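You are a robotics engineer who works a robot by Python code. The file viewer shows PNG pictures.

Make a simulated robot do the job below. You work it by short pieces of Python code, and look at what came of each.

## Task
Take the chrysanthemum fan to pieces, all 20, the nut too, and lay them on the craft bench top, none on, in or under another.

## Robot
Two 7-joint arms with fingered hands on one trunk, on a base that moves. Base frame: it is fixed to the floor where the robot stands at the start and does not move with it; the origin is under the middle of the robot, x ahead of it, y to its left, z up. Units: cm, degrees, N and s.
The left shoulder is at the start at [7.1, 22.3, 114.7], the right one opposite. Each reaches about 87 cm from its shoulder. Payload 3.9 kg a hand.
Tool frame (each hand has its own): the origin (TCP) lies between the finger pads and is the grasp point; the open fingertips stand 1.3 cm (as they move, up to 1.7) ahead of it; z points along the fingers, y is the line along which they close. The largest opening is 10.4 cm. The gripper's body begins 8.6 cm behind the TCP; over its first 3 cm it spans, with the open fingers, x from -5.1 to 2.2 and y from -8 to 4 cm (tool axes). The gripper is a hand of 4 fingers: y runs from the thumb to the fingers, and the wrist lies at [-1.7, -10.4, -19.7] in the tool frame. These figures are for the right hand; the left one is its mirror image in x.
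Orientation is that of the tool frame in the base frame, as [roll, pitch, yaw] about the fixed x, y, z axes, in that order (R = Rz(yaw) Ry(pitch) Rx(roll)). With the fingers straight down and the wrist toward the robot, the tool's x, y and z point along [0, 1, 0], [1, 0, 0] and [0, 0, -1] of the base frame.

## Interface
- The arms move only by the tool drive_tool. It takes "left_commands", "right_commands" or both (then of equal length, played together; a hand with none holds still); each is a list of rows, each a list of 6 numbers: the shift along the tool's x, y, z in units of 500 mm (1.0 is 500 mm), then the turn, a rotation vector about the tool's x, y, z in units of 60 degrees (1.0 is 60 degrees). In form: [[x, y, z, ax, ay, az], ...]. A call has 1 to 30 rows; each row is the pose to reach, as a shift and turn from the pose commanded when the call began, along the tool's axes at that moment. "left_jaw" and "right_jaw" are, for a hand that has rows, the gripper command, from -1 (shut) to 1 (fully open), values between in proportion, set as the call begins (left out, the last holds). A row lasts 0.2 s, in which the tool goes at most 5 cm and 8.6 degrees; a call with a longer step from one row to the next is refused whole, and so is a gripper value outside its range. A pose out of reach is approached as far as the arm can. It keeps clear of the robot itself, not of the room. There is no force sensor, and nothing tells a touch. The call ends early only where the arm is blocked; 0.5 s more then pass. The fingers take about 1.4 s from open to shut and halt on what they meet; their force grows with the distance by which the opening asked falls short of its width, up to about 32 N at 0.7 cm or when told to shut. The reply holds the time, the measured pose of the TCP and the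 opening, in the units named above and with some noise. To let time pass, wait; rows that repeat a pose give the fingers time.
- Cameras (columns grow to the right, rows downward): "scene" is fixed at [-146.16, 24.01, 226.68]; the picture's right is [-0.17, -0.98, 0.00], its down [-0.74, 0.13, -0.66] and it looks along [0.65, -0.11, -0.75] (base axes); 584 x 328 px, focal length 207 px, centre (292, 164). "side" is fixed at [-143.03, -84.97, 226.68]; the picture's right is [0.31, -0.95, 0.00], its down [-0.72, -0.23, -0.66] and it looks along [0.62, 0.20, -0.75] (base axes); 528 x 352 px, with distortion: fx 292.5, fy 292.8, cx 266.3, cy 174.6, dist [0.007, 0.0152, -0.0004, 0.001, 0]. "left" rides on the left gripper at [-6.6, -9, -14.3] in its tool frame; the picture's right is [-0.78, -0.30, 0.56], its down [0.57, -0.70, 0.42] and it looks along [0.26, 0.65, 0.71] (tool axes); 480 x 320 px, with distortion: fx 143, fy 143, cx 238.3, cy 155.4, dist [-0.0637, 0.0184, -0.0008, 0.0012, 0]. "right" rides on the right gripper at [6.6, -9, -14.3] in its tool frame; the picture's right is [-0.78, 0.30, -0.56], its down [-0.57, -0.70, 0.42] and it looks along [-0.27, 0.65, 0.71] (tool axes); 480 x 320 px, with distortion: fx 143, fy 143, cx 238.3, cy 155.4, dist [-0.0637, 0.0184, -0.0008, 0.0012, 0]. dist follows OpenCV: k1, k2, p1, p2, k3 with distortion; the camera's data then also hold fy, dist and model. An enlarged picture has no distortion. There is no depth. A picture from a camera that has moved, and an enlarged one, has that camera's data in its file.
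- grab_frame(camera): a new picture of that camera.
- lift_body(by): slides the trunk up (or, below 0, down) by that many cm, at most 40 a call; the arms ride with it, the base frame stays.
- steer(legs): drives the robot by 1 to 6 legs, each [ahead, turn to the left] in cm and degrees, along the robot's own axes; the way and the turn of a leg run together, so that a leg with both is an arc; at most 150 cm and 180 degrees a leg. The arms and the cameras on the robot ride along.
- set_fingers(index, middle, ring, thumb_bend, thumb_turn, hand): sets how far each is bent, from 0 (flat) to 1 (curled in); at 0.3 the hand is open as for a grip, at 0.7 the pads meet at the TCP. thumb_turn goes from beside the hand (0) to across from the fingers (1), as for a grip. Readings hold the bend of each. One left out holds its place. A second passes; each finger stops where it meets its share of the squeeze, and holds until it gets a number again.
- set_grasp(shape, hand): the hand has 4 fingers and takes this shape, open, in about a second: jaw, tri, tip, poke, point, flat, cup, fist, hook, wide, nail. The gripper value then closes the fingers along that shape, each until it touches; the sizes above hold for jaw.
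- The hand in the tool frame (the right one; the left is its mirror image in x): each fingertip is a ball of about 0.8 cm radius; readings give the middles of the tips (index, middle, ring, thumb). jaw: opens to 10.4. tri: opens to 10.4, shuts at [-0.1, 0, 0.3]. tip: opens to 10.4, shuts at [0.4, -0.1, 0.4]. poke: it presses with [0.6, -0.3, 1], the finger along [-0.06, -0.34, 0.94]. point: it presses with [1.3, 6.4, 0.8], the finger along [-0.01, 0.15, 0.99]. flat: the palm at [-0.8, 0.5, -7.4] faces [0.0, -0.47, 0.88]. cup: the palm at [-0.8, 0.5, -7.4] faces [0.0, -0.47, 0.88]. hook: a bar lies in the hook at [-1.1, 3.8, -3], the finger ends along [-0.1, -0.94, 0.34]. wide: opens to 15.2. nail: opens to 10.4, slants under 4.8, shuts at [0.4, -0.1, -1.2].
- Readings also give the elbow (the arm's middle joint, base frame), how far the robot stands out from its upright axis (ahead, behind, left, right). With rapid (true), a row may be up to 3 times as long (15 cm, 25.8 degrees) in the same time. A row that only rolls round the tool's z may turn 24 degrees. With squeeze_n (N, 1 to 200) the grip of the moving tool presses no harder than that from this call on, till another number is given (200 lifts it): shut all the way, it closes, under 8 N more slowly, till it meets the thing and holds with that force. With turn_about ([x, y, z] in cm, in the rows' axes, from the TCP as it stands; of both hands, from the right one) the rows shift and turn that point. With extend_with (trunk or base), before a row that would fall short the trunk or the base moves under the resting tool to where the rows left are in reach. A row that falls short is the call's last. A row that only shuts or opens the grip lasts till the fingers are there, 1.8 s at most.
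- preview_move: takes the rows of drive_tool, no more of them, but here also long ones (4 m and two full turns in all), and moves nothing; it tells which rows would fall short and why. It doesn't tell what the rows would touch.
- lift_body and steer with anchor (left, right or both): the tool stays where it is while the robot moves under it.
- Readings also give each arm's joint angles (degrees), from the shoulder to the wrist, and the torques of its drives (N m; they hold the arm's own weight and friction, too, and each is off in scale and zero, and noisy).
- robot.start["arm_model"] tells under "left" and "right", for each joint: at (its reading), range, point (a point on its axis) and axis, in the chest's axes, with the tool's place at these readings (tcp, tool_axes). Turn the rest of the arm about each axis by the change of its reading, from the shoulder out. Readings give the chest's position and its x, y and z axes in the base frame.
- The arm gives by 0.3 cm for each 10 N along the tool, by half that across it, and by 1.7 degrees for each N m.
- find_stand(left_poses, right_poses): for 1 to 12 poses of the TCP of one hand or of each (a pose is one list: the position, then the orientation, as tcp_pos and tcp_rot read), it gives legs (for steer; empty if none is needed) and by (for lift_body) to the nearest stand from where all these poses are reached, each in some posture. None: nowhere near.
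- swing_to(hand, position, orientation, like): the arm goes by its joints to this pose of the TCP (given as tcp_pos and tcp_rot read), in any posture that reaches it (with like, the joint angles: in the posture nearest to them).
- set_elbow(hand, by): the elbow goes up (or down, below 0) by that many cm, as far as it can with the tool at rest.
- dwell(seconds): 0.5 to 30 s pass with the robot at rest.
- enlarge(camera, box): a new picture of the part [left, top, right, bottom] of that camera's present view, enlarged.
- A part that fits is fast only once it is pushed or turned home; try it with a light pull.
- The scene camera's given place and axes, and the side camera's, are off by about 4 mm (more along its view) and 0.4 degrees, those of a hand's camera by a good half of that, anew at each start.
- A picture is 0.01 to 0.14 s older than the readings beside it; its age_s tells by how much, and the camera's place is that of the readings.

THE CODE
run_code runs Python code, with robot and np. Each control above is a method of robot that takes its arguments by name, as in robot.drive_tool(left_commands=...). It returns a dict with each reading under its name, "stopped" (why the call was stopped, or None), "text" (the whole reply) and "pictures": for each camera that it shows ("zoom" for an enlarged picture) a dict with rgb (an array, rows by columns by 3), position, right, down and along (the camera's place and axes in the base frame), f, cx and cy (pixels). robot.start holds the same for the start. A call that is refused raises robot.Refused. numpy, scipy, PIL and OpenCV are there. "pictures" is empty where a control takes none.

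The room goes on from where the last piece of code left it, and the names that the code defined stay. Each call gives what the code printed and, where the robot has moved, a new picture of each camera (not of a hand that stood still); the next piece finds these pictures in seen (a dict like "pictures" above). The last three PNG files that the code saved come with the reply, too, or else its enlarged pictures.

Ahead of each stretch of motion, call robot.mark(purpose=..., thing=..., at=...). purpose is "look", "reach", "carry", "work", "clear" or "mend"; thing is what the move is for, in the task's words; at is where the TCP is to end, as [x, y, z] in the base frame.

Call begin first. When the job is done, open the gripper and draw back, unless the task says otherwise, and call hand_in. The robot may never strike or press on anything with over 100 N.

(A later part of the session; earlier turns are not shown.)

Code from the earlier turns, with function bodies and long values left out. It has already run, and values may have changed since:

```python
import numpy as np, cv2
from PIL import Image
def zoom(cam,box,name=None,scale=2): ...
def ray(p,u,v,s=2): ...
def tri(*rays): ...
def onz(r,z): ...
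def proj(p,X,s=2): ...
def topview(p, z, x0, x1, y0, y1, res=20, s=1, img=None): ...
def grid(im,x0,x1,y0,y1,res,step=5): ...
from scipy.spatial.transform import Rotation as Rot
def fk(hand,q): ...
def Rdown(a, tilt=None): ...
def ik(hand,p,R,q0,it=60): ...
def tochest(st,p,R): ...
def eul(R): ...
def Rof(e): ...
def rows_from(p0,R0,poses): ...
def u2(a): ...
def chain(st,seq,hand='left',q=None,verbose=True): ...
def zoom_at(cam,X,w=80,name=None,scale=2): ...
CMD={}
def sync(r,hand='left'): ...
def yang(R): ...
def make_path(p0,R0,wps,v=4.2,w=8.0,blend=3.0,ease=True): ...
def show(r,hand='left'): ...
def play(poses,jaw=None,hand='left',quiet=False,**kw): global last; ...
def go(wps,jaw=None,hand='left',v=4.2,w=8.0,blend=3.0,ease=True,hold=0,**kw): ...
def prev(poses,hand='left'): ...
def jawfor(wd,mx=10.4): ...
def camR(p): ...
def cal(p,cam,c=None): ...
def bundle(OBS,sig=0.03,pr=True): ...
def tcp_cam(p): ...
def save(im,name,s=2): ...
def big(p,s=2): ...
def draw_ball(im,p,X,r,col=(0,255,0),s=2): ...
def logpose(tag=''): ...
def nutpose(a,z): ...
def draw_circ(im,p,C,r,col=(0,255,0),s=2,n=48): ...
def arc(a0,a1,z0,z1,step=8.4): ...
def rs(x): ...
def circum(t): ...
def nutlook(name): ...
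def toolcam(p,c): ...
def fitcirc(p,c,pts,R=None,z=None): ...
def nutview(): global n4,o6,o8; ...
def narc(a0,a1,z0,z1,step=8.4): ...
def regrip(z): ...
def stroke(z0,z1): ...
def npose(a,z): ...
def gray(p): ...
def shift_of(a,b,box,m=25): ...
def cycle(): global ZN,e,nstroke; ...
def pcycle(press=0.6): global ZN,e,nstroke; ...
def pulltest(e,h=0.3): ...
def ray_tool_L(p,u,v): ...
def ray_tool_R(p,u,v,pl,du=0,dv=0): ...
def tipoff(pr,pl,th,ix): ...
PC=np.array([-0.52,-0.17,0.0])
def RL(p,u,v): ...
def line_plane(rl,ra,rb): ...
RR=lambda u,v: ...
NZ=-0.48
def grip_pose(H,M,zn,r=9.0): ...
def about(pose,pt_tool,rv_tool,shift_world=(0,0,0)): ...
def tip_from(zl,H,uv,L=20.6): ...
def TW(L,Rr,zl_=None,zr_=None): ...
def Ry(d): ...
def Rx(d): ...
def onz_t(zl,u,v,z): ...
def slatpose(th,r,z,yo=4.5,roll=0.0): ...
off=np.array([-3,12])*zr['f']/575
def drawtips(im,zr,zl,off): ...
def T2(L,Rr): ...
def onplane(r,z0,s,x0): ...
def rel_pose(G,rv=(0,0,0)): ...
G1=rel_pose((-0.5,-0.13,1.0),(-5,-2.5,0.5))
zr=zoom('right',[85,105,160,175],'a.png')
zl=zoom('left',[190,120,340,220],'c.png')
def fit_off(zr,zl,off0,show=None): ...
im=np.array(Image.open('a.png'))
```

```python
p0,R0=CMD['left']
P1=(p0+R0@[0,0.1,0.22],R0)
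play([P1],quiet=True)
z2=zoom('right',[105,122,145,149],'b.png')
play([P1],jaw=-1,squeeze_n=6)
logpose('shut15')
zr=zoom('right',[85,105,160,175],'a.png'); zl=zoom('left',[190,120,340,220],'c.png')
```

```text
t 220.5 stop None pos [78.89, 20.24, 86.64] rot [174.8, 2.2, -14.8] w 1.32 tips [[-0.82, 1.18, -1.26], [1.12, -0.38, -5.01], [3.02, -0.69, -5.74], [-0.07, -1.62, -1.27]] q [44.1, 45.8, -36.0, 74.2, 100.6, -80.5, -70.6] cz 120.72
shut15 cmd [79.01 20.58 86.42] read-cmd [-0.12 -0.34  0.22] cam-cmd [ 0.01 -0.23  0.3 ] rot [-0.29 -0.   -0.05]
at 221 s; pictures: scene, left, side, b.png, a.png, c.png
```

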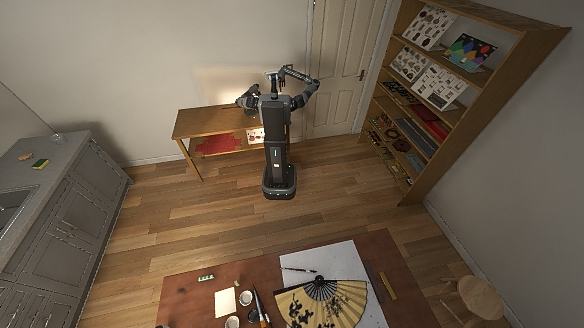

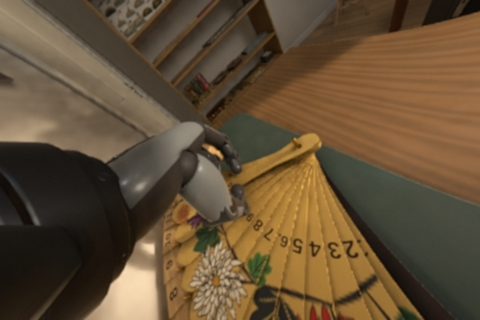

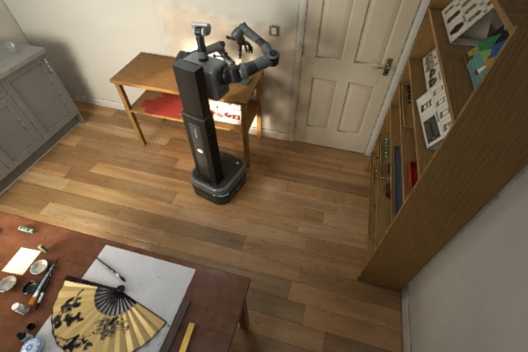

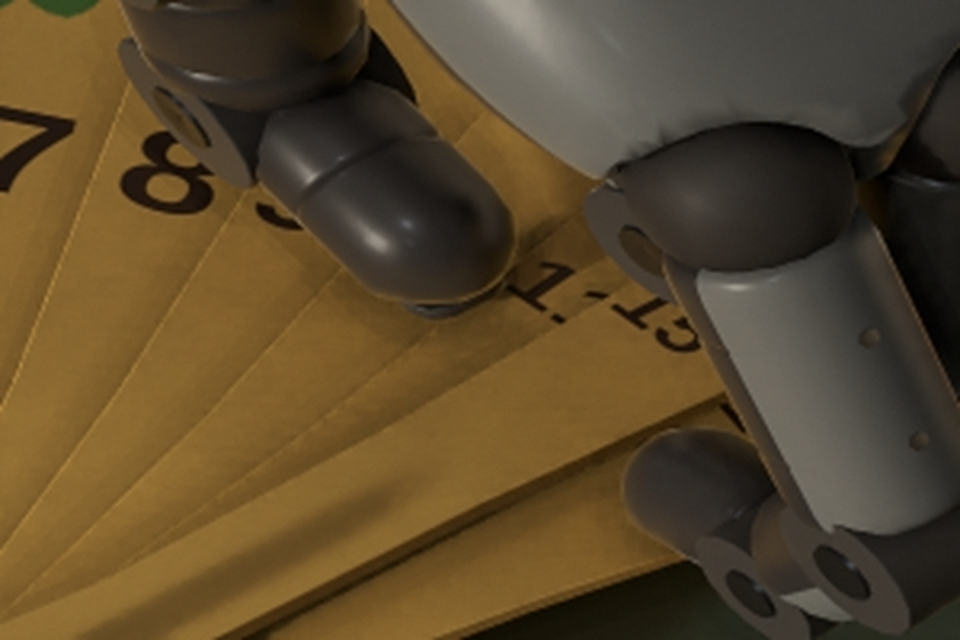

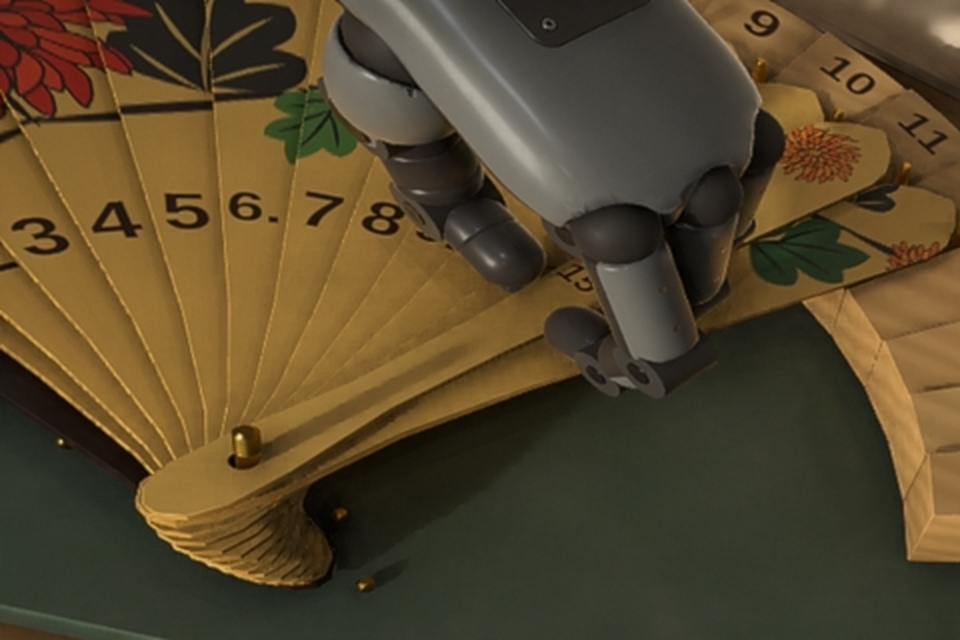

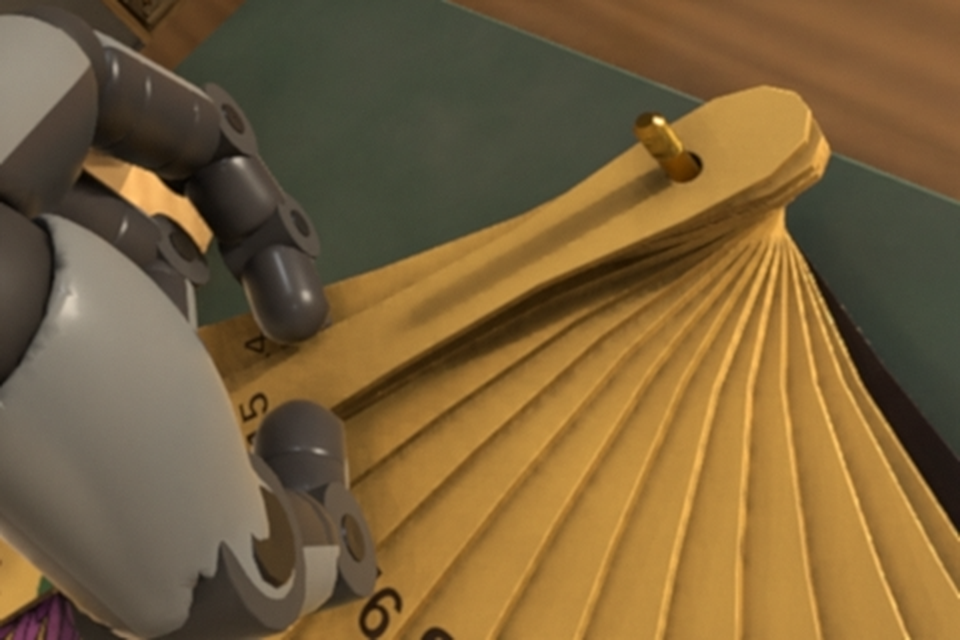

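```python
p0,R0=CMD['left']
robot.mark(purpose='carry',thing='slat 15',at=[81.5,60.0,82.0])
play([(p0+[0,0,0.25],R0),(p0+[0,0,0.45],R0),(p0+[0,0,0.55],R0),(p0+[0.03,0,0.7],R0),(p0+[0.05,0,0.9],R0)])
logpose('lift15')
zr=zoom('right',[85,105,160,175],'a.png'); zl=zoom('left',[190,120,340,220],'c.png');z2=zoom('right',[105,122,145,149],'b.png')
```

```text
t 222.3 stop None pos [78.78, 20.18, 87.13] rot [174.8, 2.4, -14.7] w 0.96 tips [[-0.81, 1.16, -1.13], [1.08, -0.33, -5.46], [3.0, -0.55, -6.22], [-0.11, -1.31, -1.38]] q [44.2, 46.3, -35.6, 75.0, 100.8, -80.9, -70.0] cz 120.72
lift15 cmd [79.06 20.58 87.32] read-cmd [-0.28 -0.4  -0.19] cam-cmd [-0.04 -0.28  0.12] rot [-0.17 -0.05 -0.05]
at 224 s; pictures: scene, left, side, a.png, c.png, b.png
```

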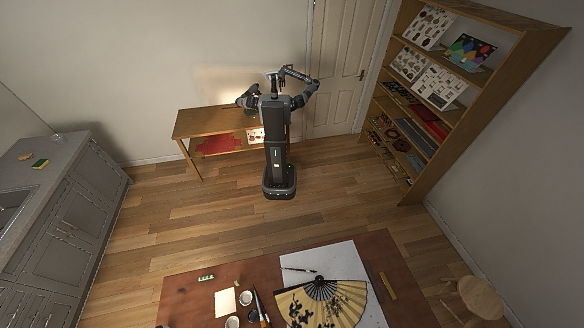

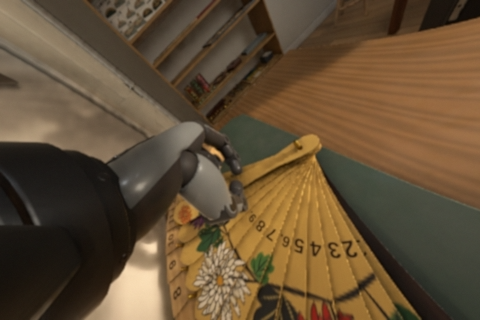

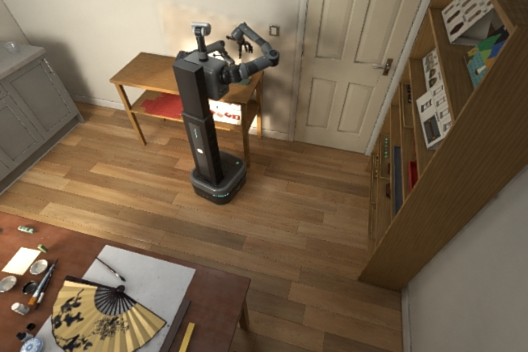

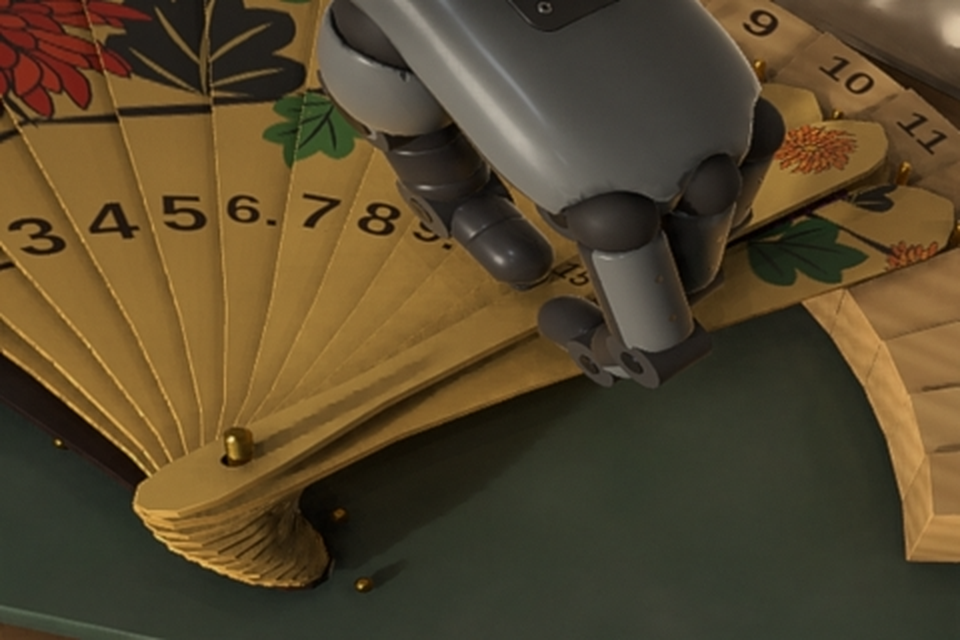

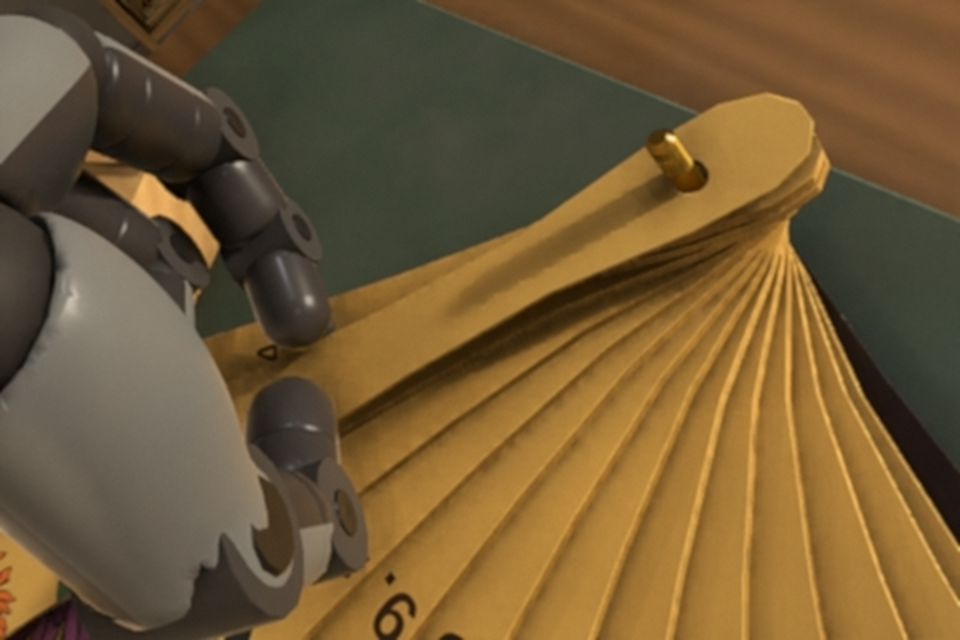

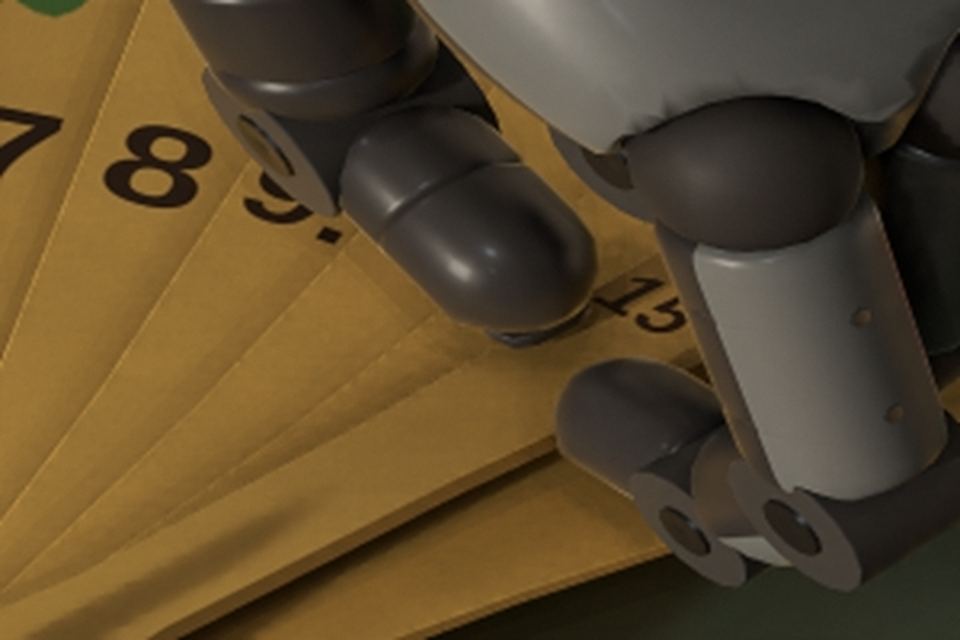

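```python
IN=np.array([-0.85,1.3,-0.4])
G2=about((G1[0]+[0,0,0.15],G1[1]),IN,[-5.5,0,0],G1[1]@[0,0.25,0])
robot.mark(purpose='mend',thing='slat 15',at=[float(x) for x in G2[0]])
play([CMD['left']],jaw=jawfor(2.8),quiet=True)
go([G2],v=0.35,w=3,ease=False)
logpose('down15b')
zr=zoom('right',[85,105,160,175],'a.png'); zl=zoom('left',[190,120,340,220],'c.png');z2=zoom('right',[105,122,145,149],'b.png')
```

```text
t 225.6 stop None pos [78.7, 20.15, 86.51] rot [169.4, 2.5, -14.9] w 2.85 tips [[-0.95, 2.1, -1.12], [1.07, -0.44, -4.59], [2.98, -0.72, -5.38], [-0.13, -2.27, -1.36]] q [43.0, 44.7, -33.2, 70.9, 104.3, -81.6, -74.6] cz 120.81
down15b cmd [78.97 20.4  86.69] read-cmd [-0.27 -0.25 -0.18] cam-cmd [-0.02 -0.25 -0.07] rot [-0.2   0.04 -0.16]
at 227 s; pictures: scene, left, side, a.png, c.png, b.png
```

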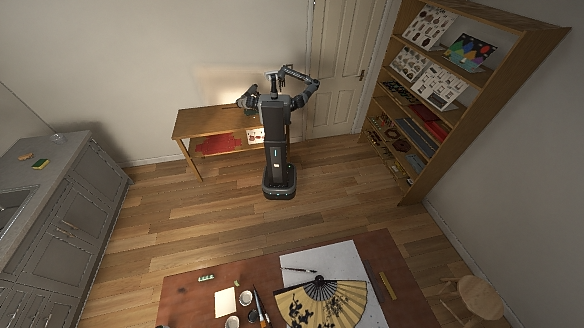

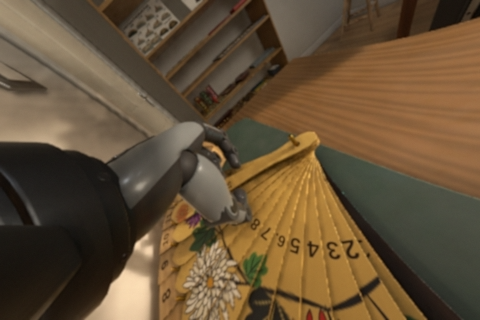

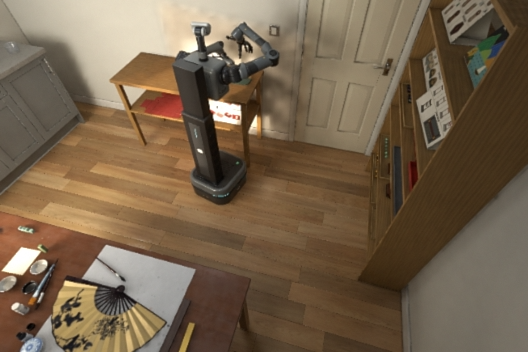

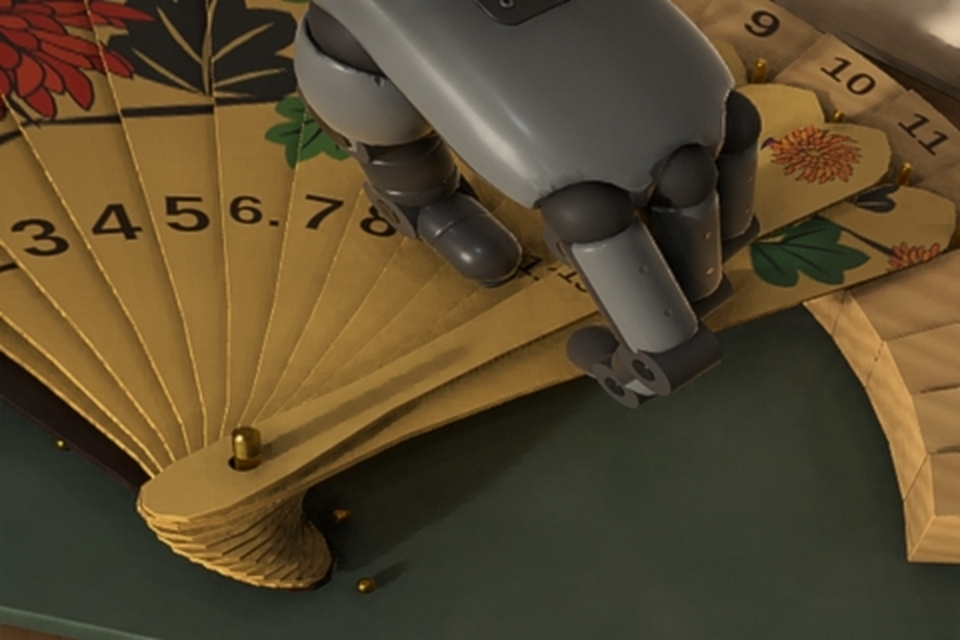

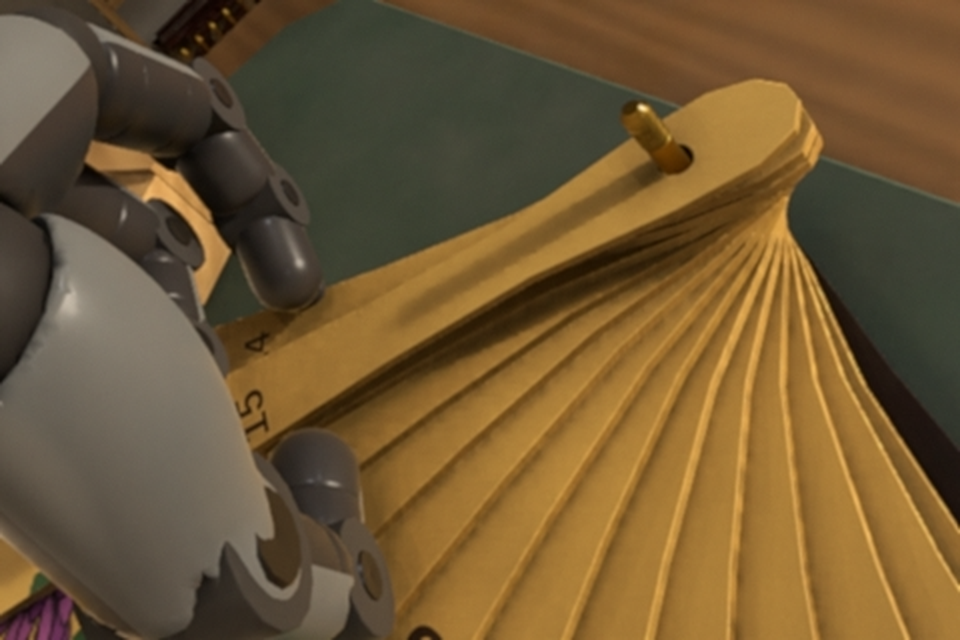

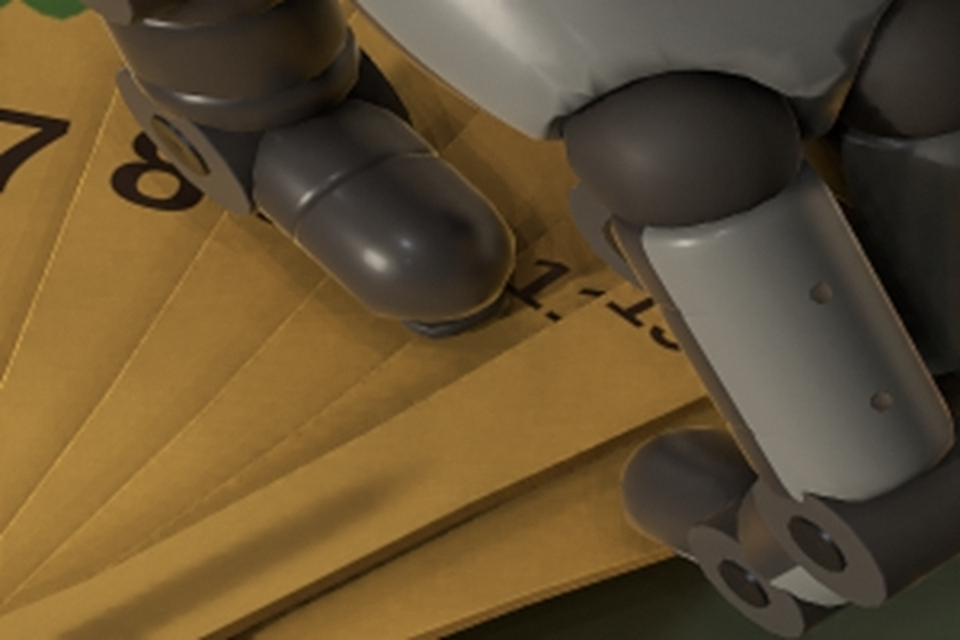

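```python
play([CMD['left']],jaw=-1,squeeze_n=8)
logpose('shut15b')
zr=zoom('right',[85,105,160,175],'a.png'); zl=zoom('left',[190,120,340,220],'c.png');z2=zoom('right',[105,122,145,149],'b.png')
```

```text
t 230.7 stop None pos [78.87, 20.11, 86.61] rot [169.4, 2.5, -14.9] w 1.38 tips [[-0.82, 1.16, -1.19], [1.16, -0.44, -4.78], [3.02, -0.67, -5.56], [-0.18, -1.55, -1.44]] q [43.1, 44.7, -33.2, 71.1, 104.3, -81.6, -74.4] cz 120.81
shut15b cmd [78.97 20.4  86.69] read-cmd [-0.1  -0.29 -0.08] cam-cmd [-0.08 -0.26  0.14] rot [-0.15 -0.   -0.24]
at 231 s; pictures: scene, left, side, a.png, c.png, b.png
```

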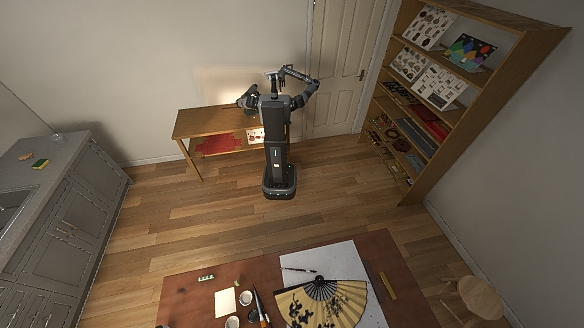

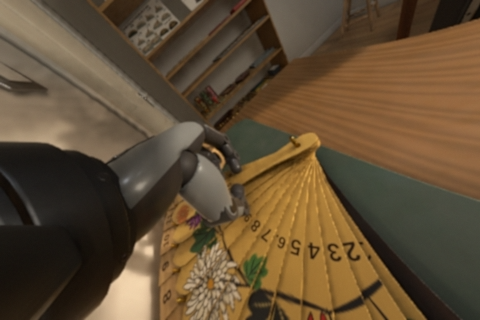

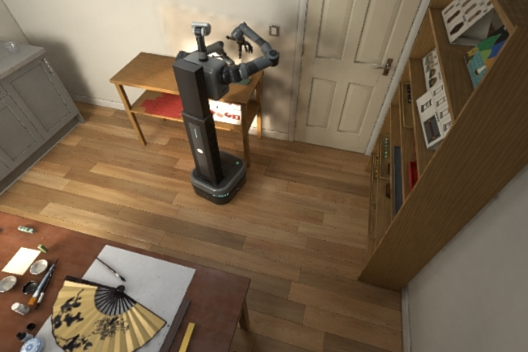

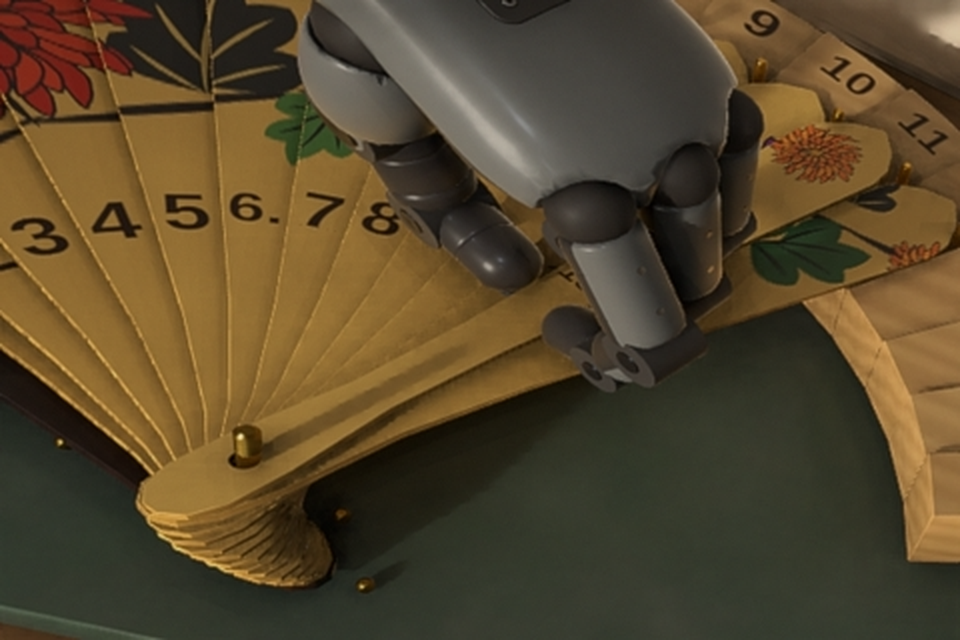

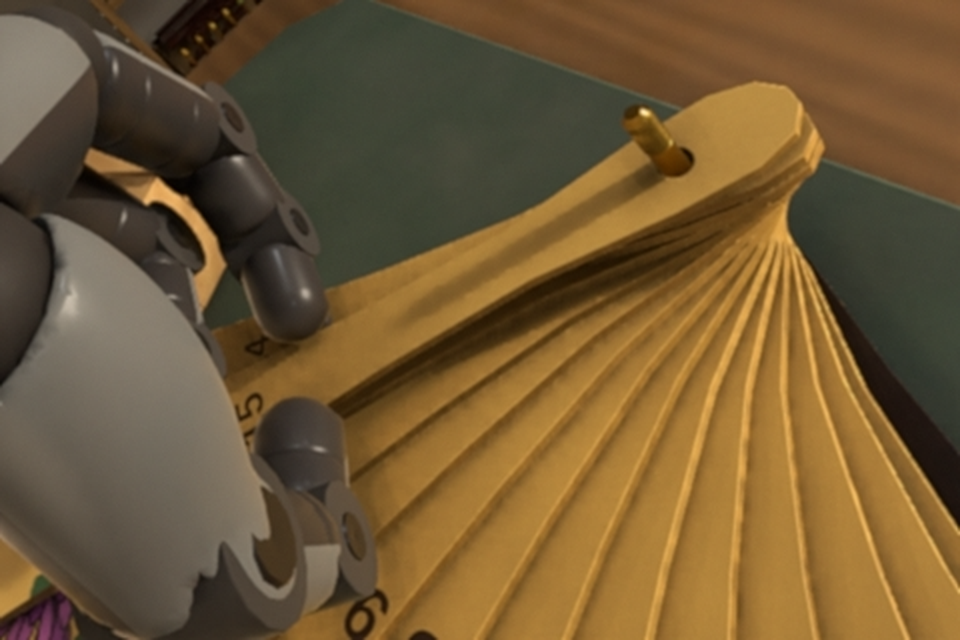

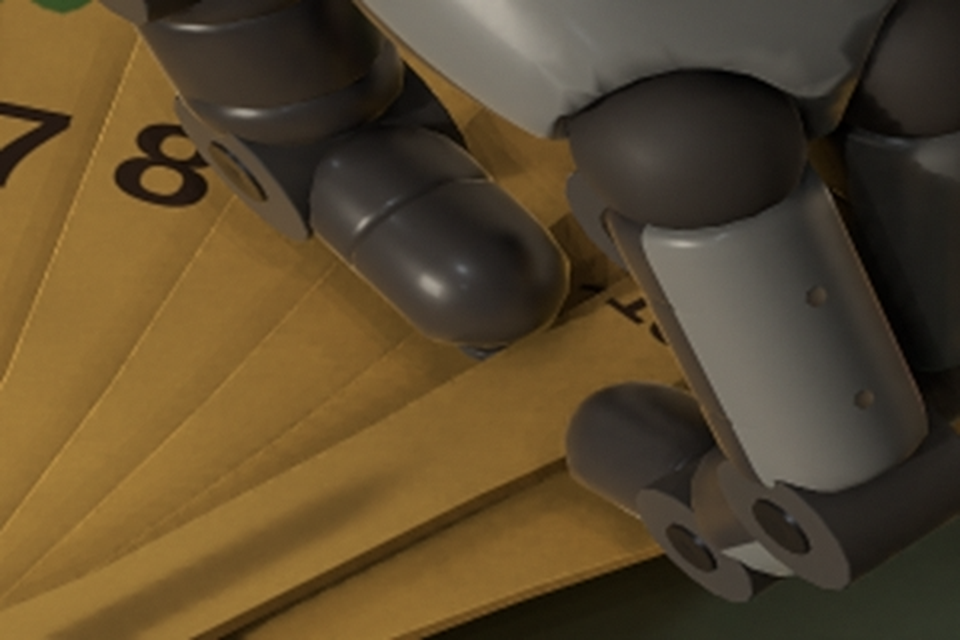

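```python
p0,R0=CMD['left']
robot.mark(purpose='carry',thing='slat 15',at=[81.5,60.0,82.0])
play([(p0+[0,0,0.2],R0),(p0+[0.02,0,0.45],R0),(p0+[0.05,-0.01,0.7],R0),(p0+[0.08,-0.02,0.9],R0)])
logpose('lift15')
zr=zoom('right',[85,105,160,175],'a.png'); zl=zoom('left',[190,120,340,220],'c.png');z2=zoom('right',[105,122,145,149],'b.png')
```

```text
t 231.9 stop None pos [78.89, 20.2, 87.69] rot [169.5, 2.5, -14.8] w 1.05 tips [[-0.9, 1.06, -1.22], [1.1, -0.31, -5.29], [2.99, -0.66, -6.02], [-0.07, -1.73, -1.29]] q [43.4, 45.4, -32.7, 71.9, 104.5, -82.2, -73.4] cz 120.81
lift15 cmd [79.05 20.38 87.59] read-cmd [-0.16 -0.18  0.1 ] cam-cmd [ 0.14 -0.14  0.07] rot [-0.04  0.01 -0.12]
at 232 s; pictures: scene, left, side, a.png, c.png, b.png
```

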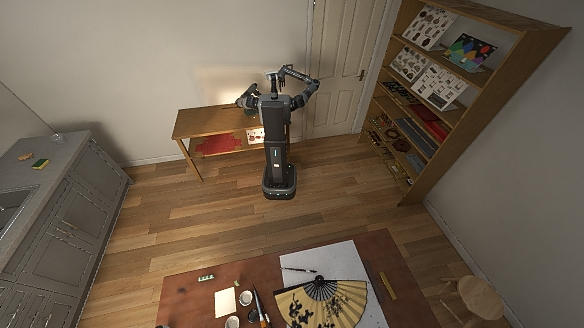

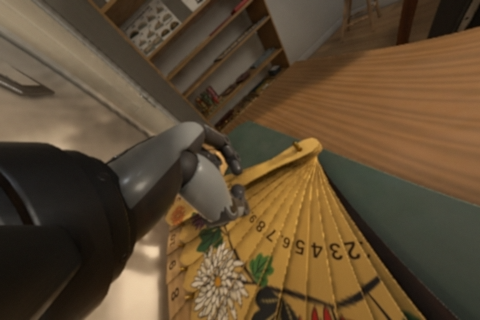

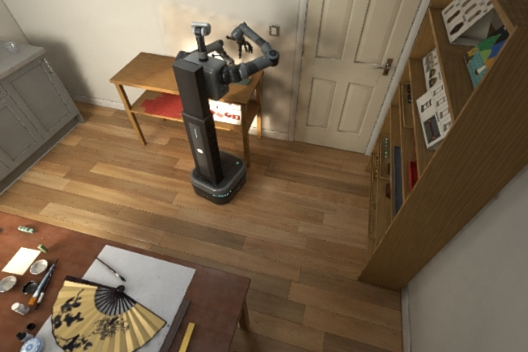

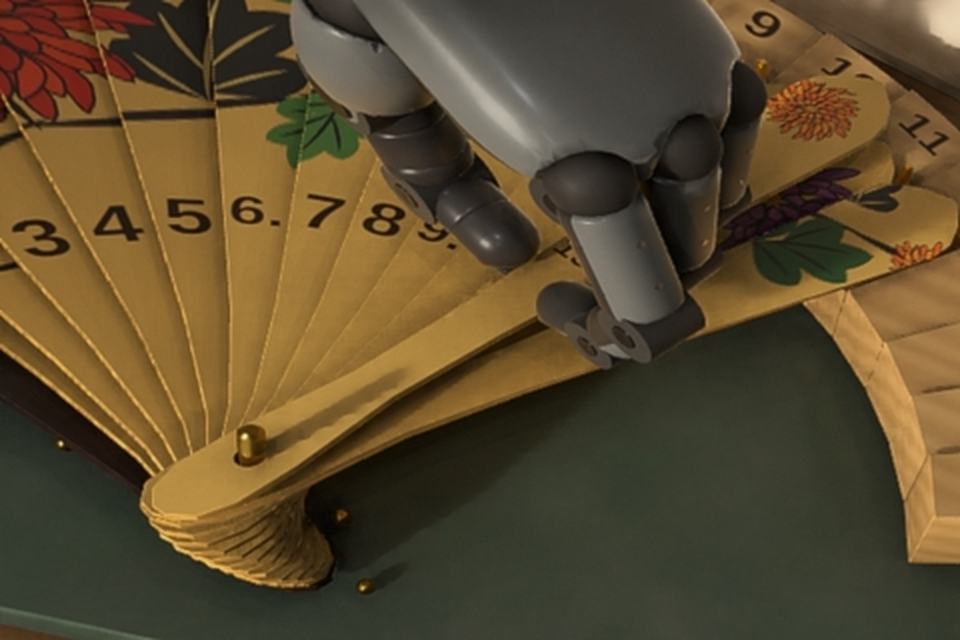

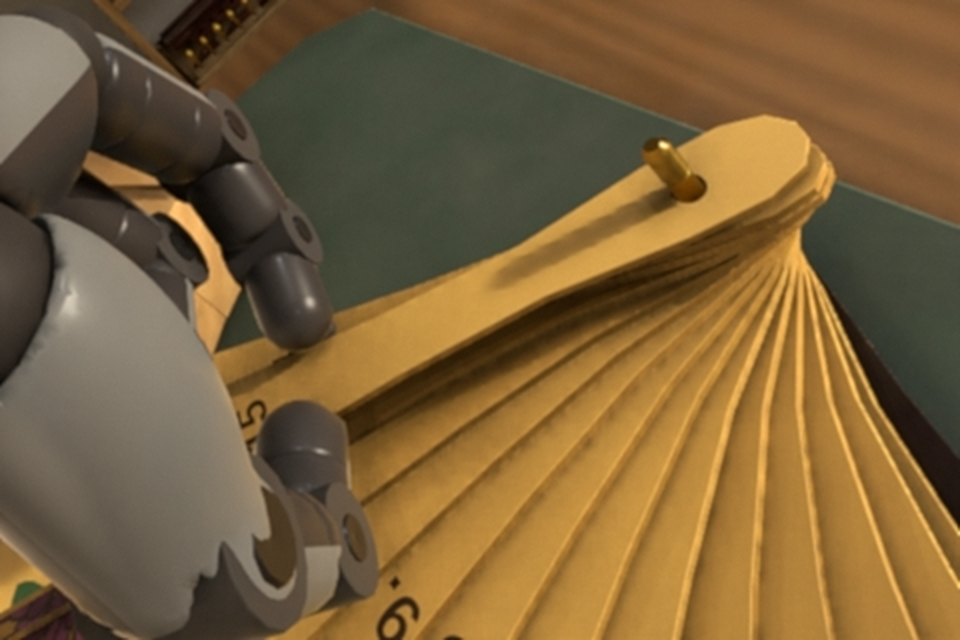

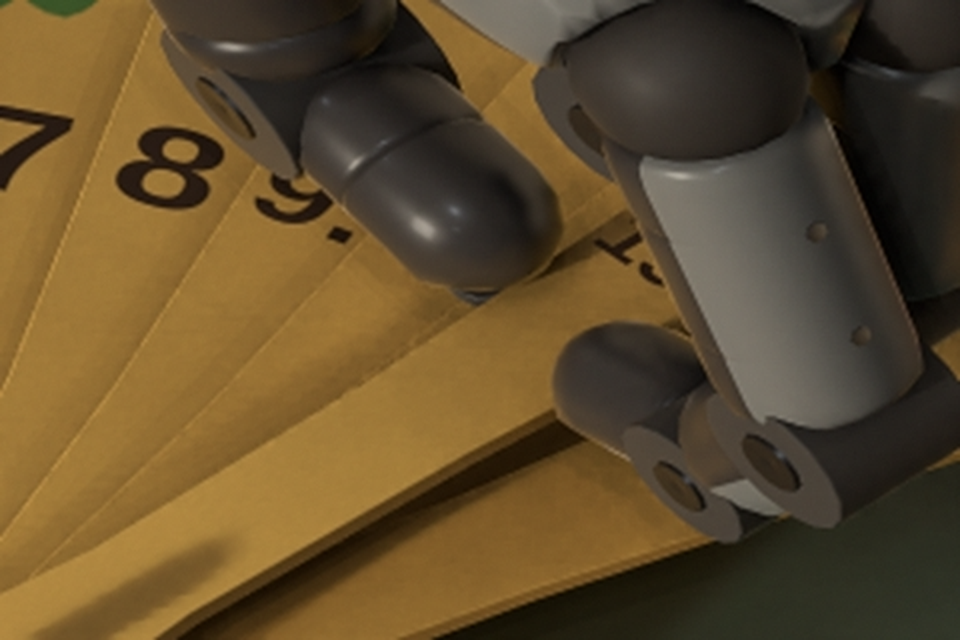

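```python
for nm,L,Rr in [('hole',(687,187),(247,458)),('top',(655,146),(252,431)),('butt1',(766,115),(175,515)),]:
    print(nm,*T2(L,Rr))
for nm,L,Ra,Rb in [('left',(345,411),(520,272),(400,339)),('right',(335,329),(535,318),(420,380)),('leftW',(548,296),(400,339),(310,388)),('rightW',(520,244),(420,380),(340,430))]:
    print(nm,line_plane(ray_tool_L(zl,*L),ray_tool_R(zr,*Ra,zl,*off),ray_tool_R(zr,*Rb,zl,*off)))
z3=zoom('left',[265,130,325,170],'c.png'); z4=zoom('right',[85,145,115,165],'a.png')
```

```text
hole [-8.13 -0.93 -0.14] [0.07, 0.07]
top [-7.98 -0.65 -1.33] [0.0, 0.0]
butt1 [-9.92 -0.63 -0.12] [0.18, 0.18]
left [-0.86 -1.17 -0.49]
right [-1.34  0.39 -0.64]
leftW [-5.15 -1.4  -0.44]
rightW [-5.2  -0.13 -0.31]
at 232 s; pictures: c.png, a.png
```

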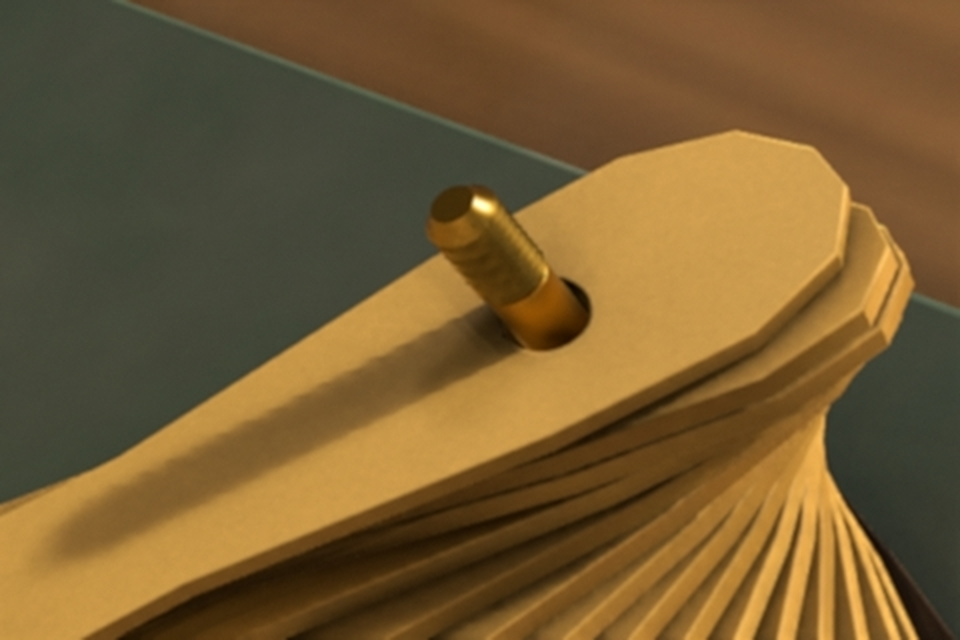

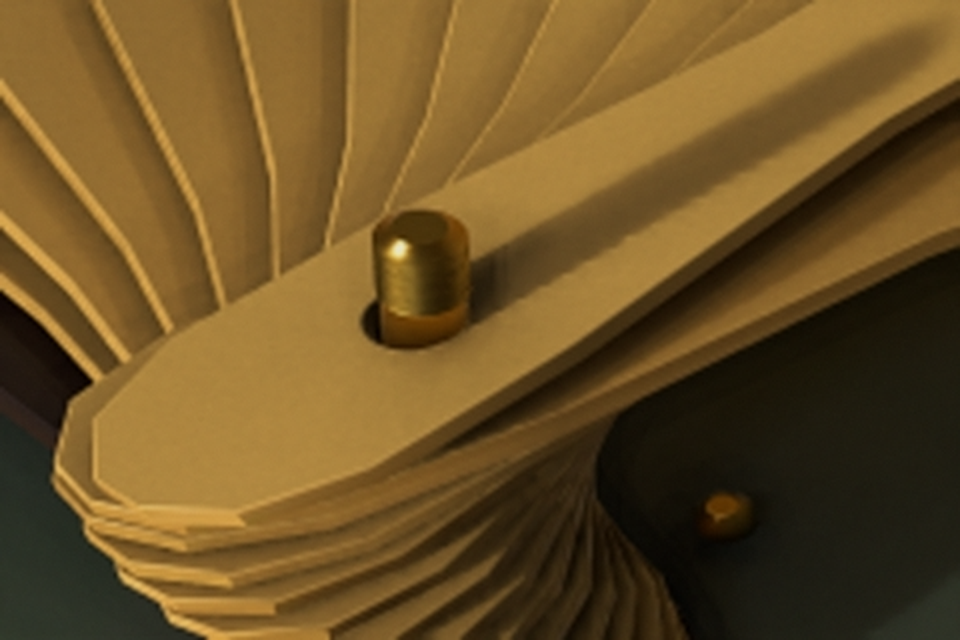

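```python
GS=np.array([-0.5,-0.3,-0.55])
P0=(CMD['left'][0].copy(),CMD['left'][1].copy())
P1=about(P0,GS,[10*0.997,-5+10*0.08,0],(0.03,0,0.25))
go([P1],v=0.3,w=3.0,ease=False)
logpose('lift15b')
zr=zoom('right',[85,105,160,175],'a.png'); zl=zoom('left',[190,120,340,220],'c.png');z3=zoom('left',[265,130,325,170],'b.png')
```

```text
t 233.0 stop None pos [78.95, 20.23, 87.6] rot [179.3, 6.5, -15.2] w 0.99 tips [[-0.8, 0.99, -1.14], [1.1, -0.31, -5.29], [2.99, -0.66, -6.02], [-0.07, -1.73, -1.29]] q [49.2, 45.1, -39.8, 71.5, 100.0, -84.6, -66.8] cz 120.63
lift15b cmd [79.06 20.48 87.74] read-cmd [-0.11 -0.25 -0.14] cam-cmd [ 0.13 -0.14  0.04] rot [-0.15  0.05  0.1 ]
at 233 s; pictures: scene, left, side, a.png, c.png, b.png
```

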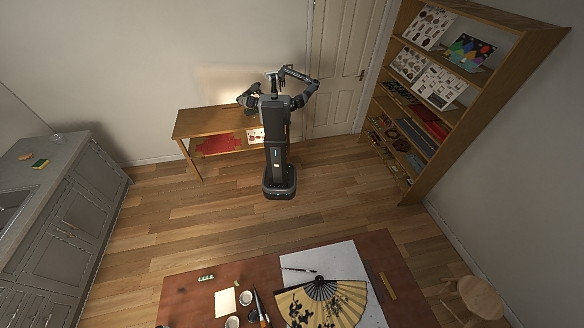

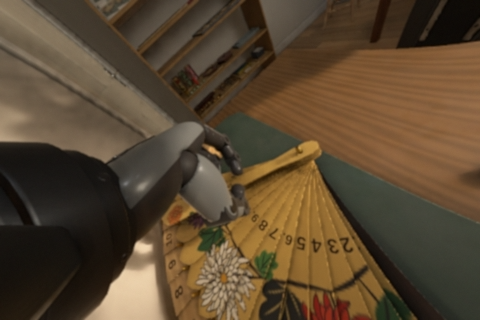

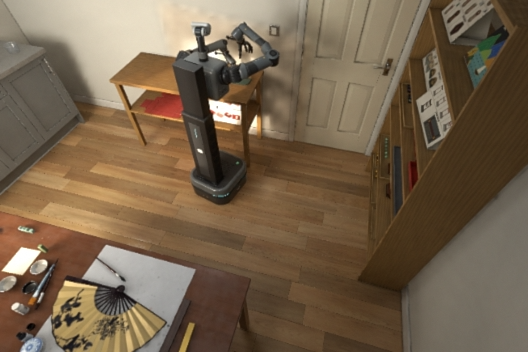

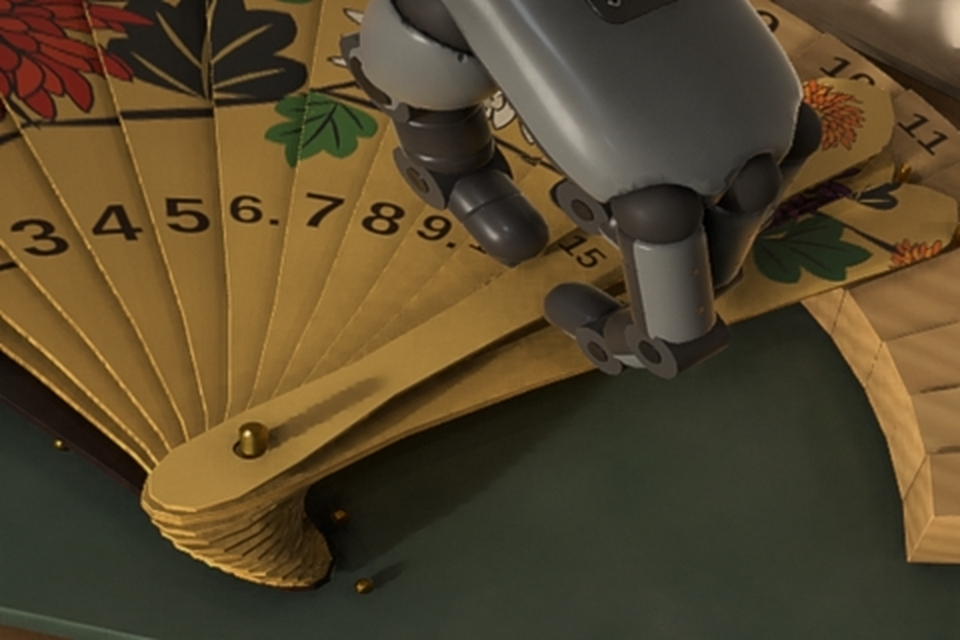

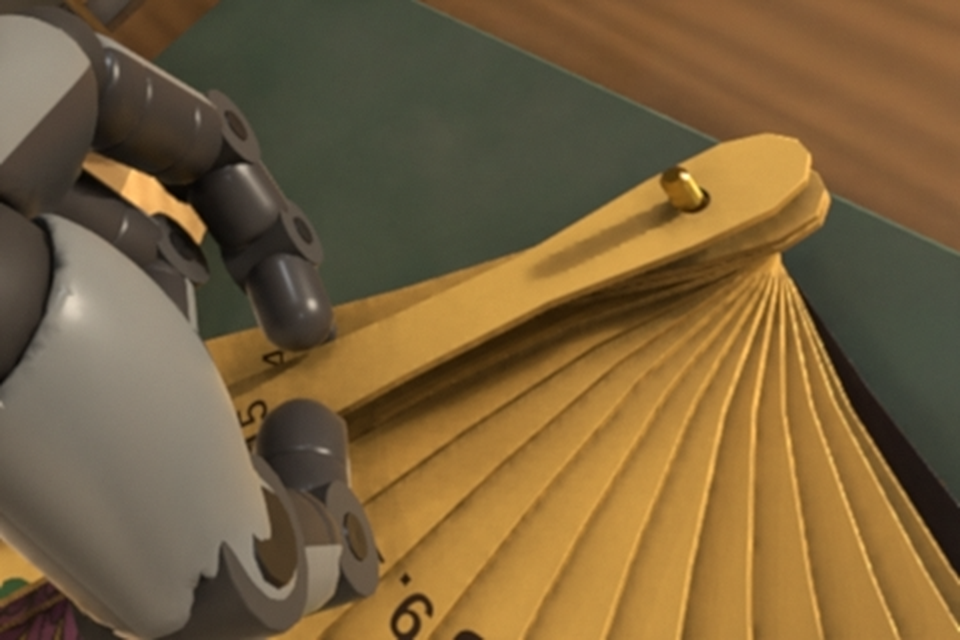

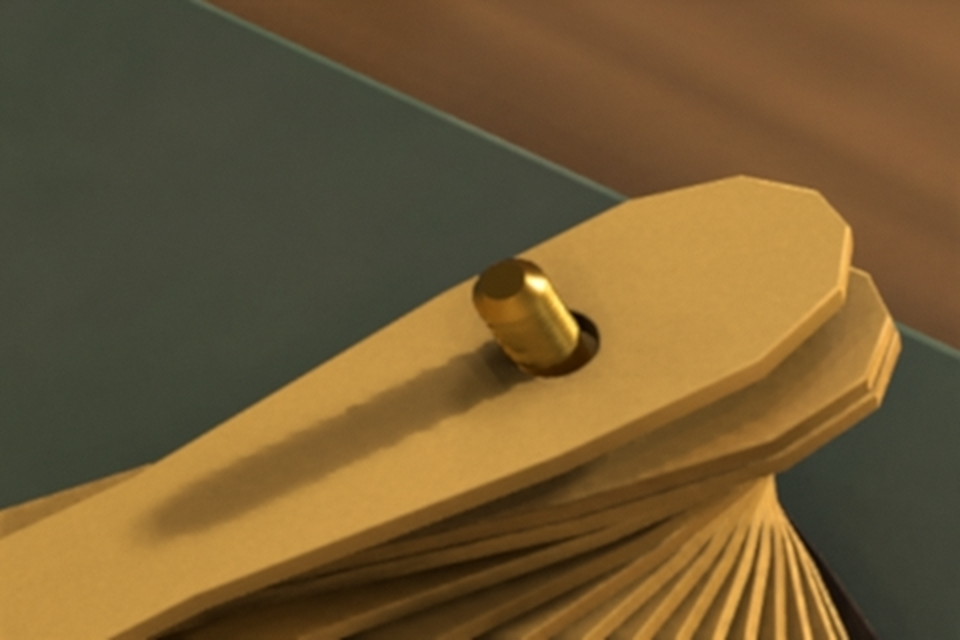

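```python
p0,R0=CMD['left']; ex=np.r_[u2(-18.5),0]
play([(p0+0.10*ex+[0,0,0.15],R0),(p0+0.16*ex+[0,0,0.45],R0),(p0+0.2*ex+[0,0,0.75],R0),(p0+0.23*ex+[0,0,1.0],R0)])
zr=zoom('right',[85,105,160,175],'a.png'); zl=zoom('left',[190,120,340,220],'c.png');z3=zoom('left',[265,130,325,170],'b.png')
```

```text
t 234.2 stop None pos [79.26, 20.14, 88.72] rot [179.3, 6.5, -15.1] w 0.98 tips [[-0.8, 0.99, -1.14], [1.1, -0.31, -5.29], [2.99, -0.66, -6.02], [-0.07, -1.73, -1.29]] q [50.0, 45.2, -39.4, 71.5, 100.2, -85.4, -66.2] cz 120.64
at 234 s; pictures: scene, left, side, a.png, c.png, b.png
```

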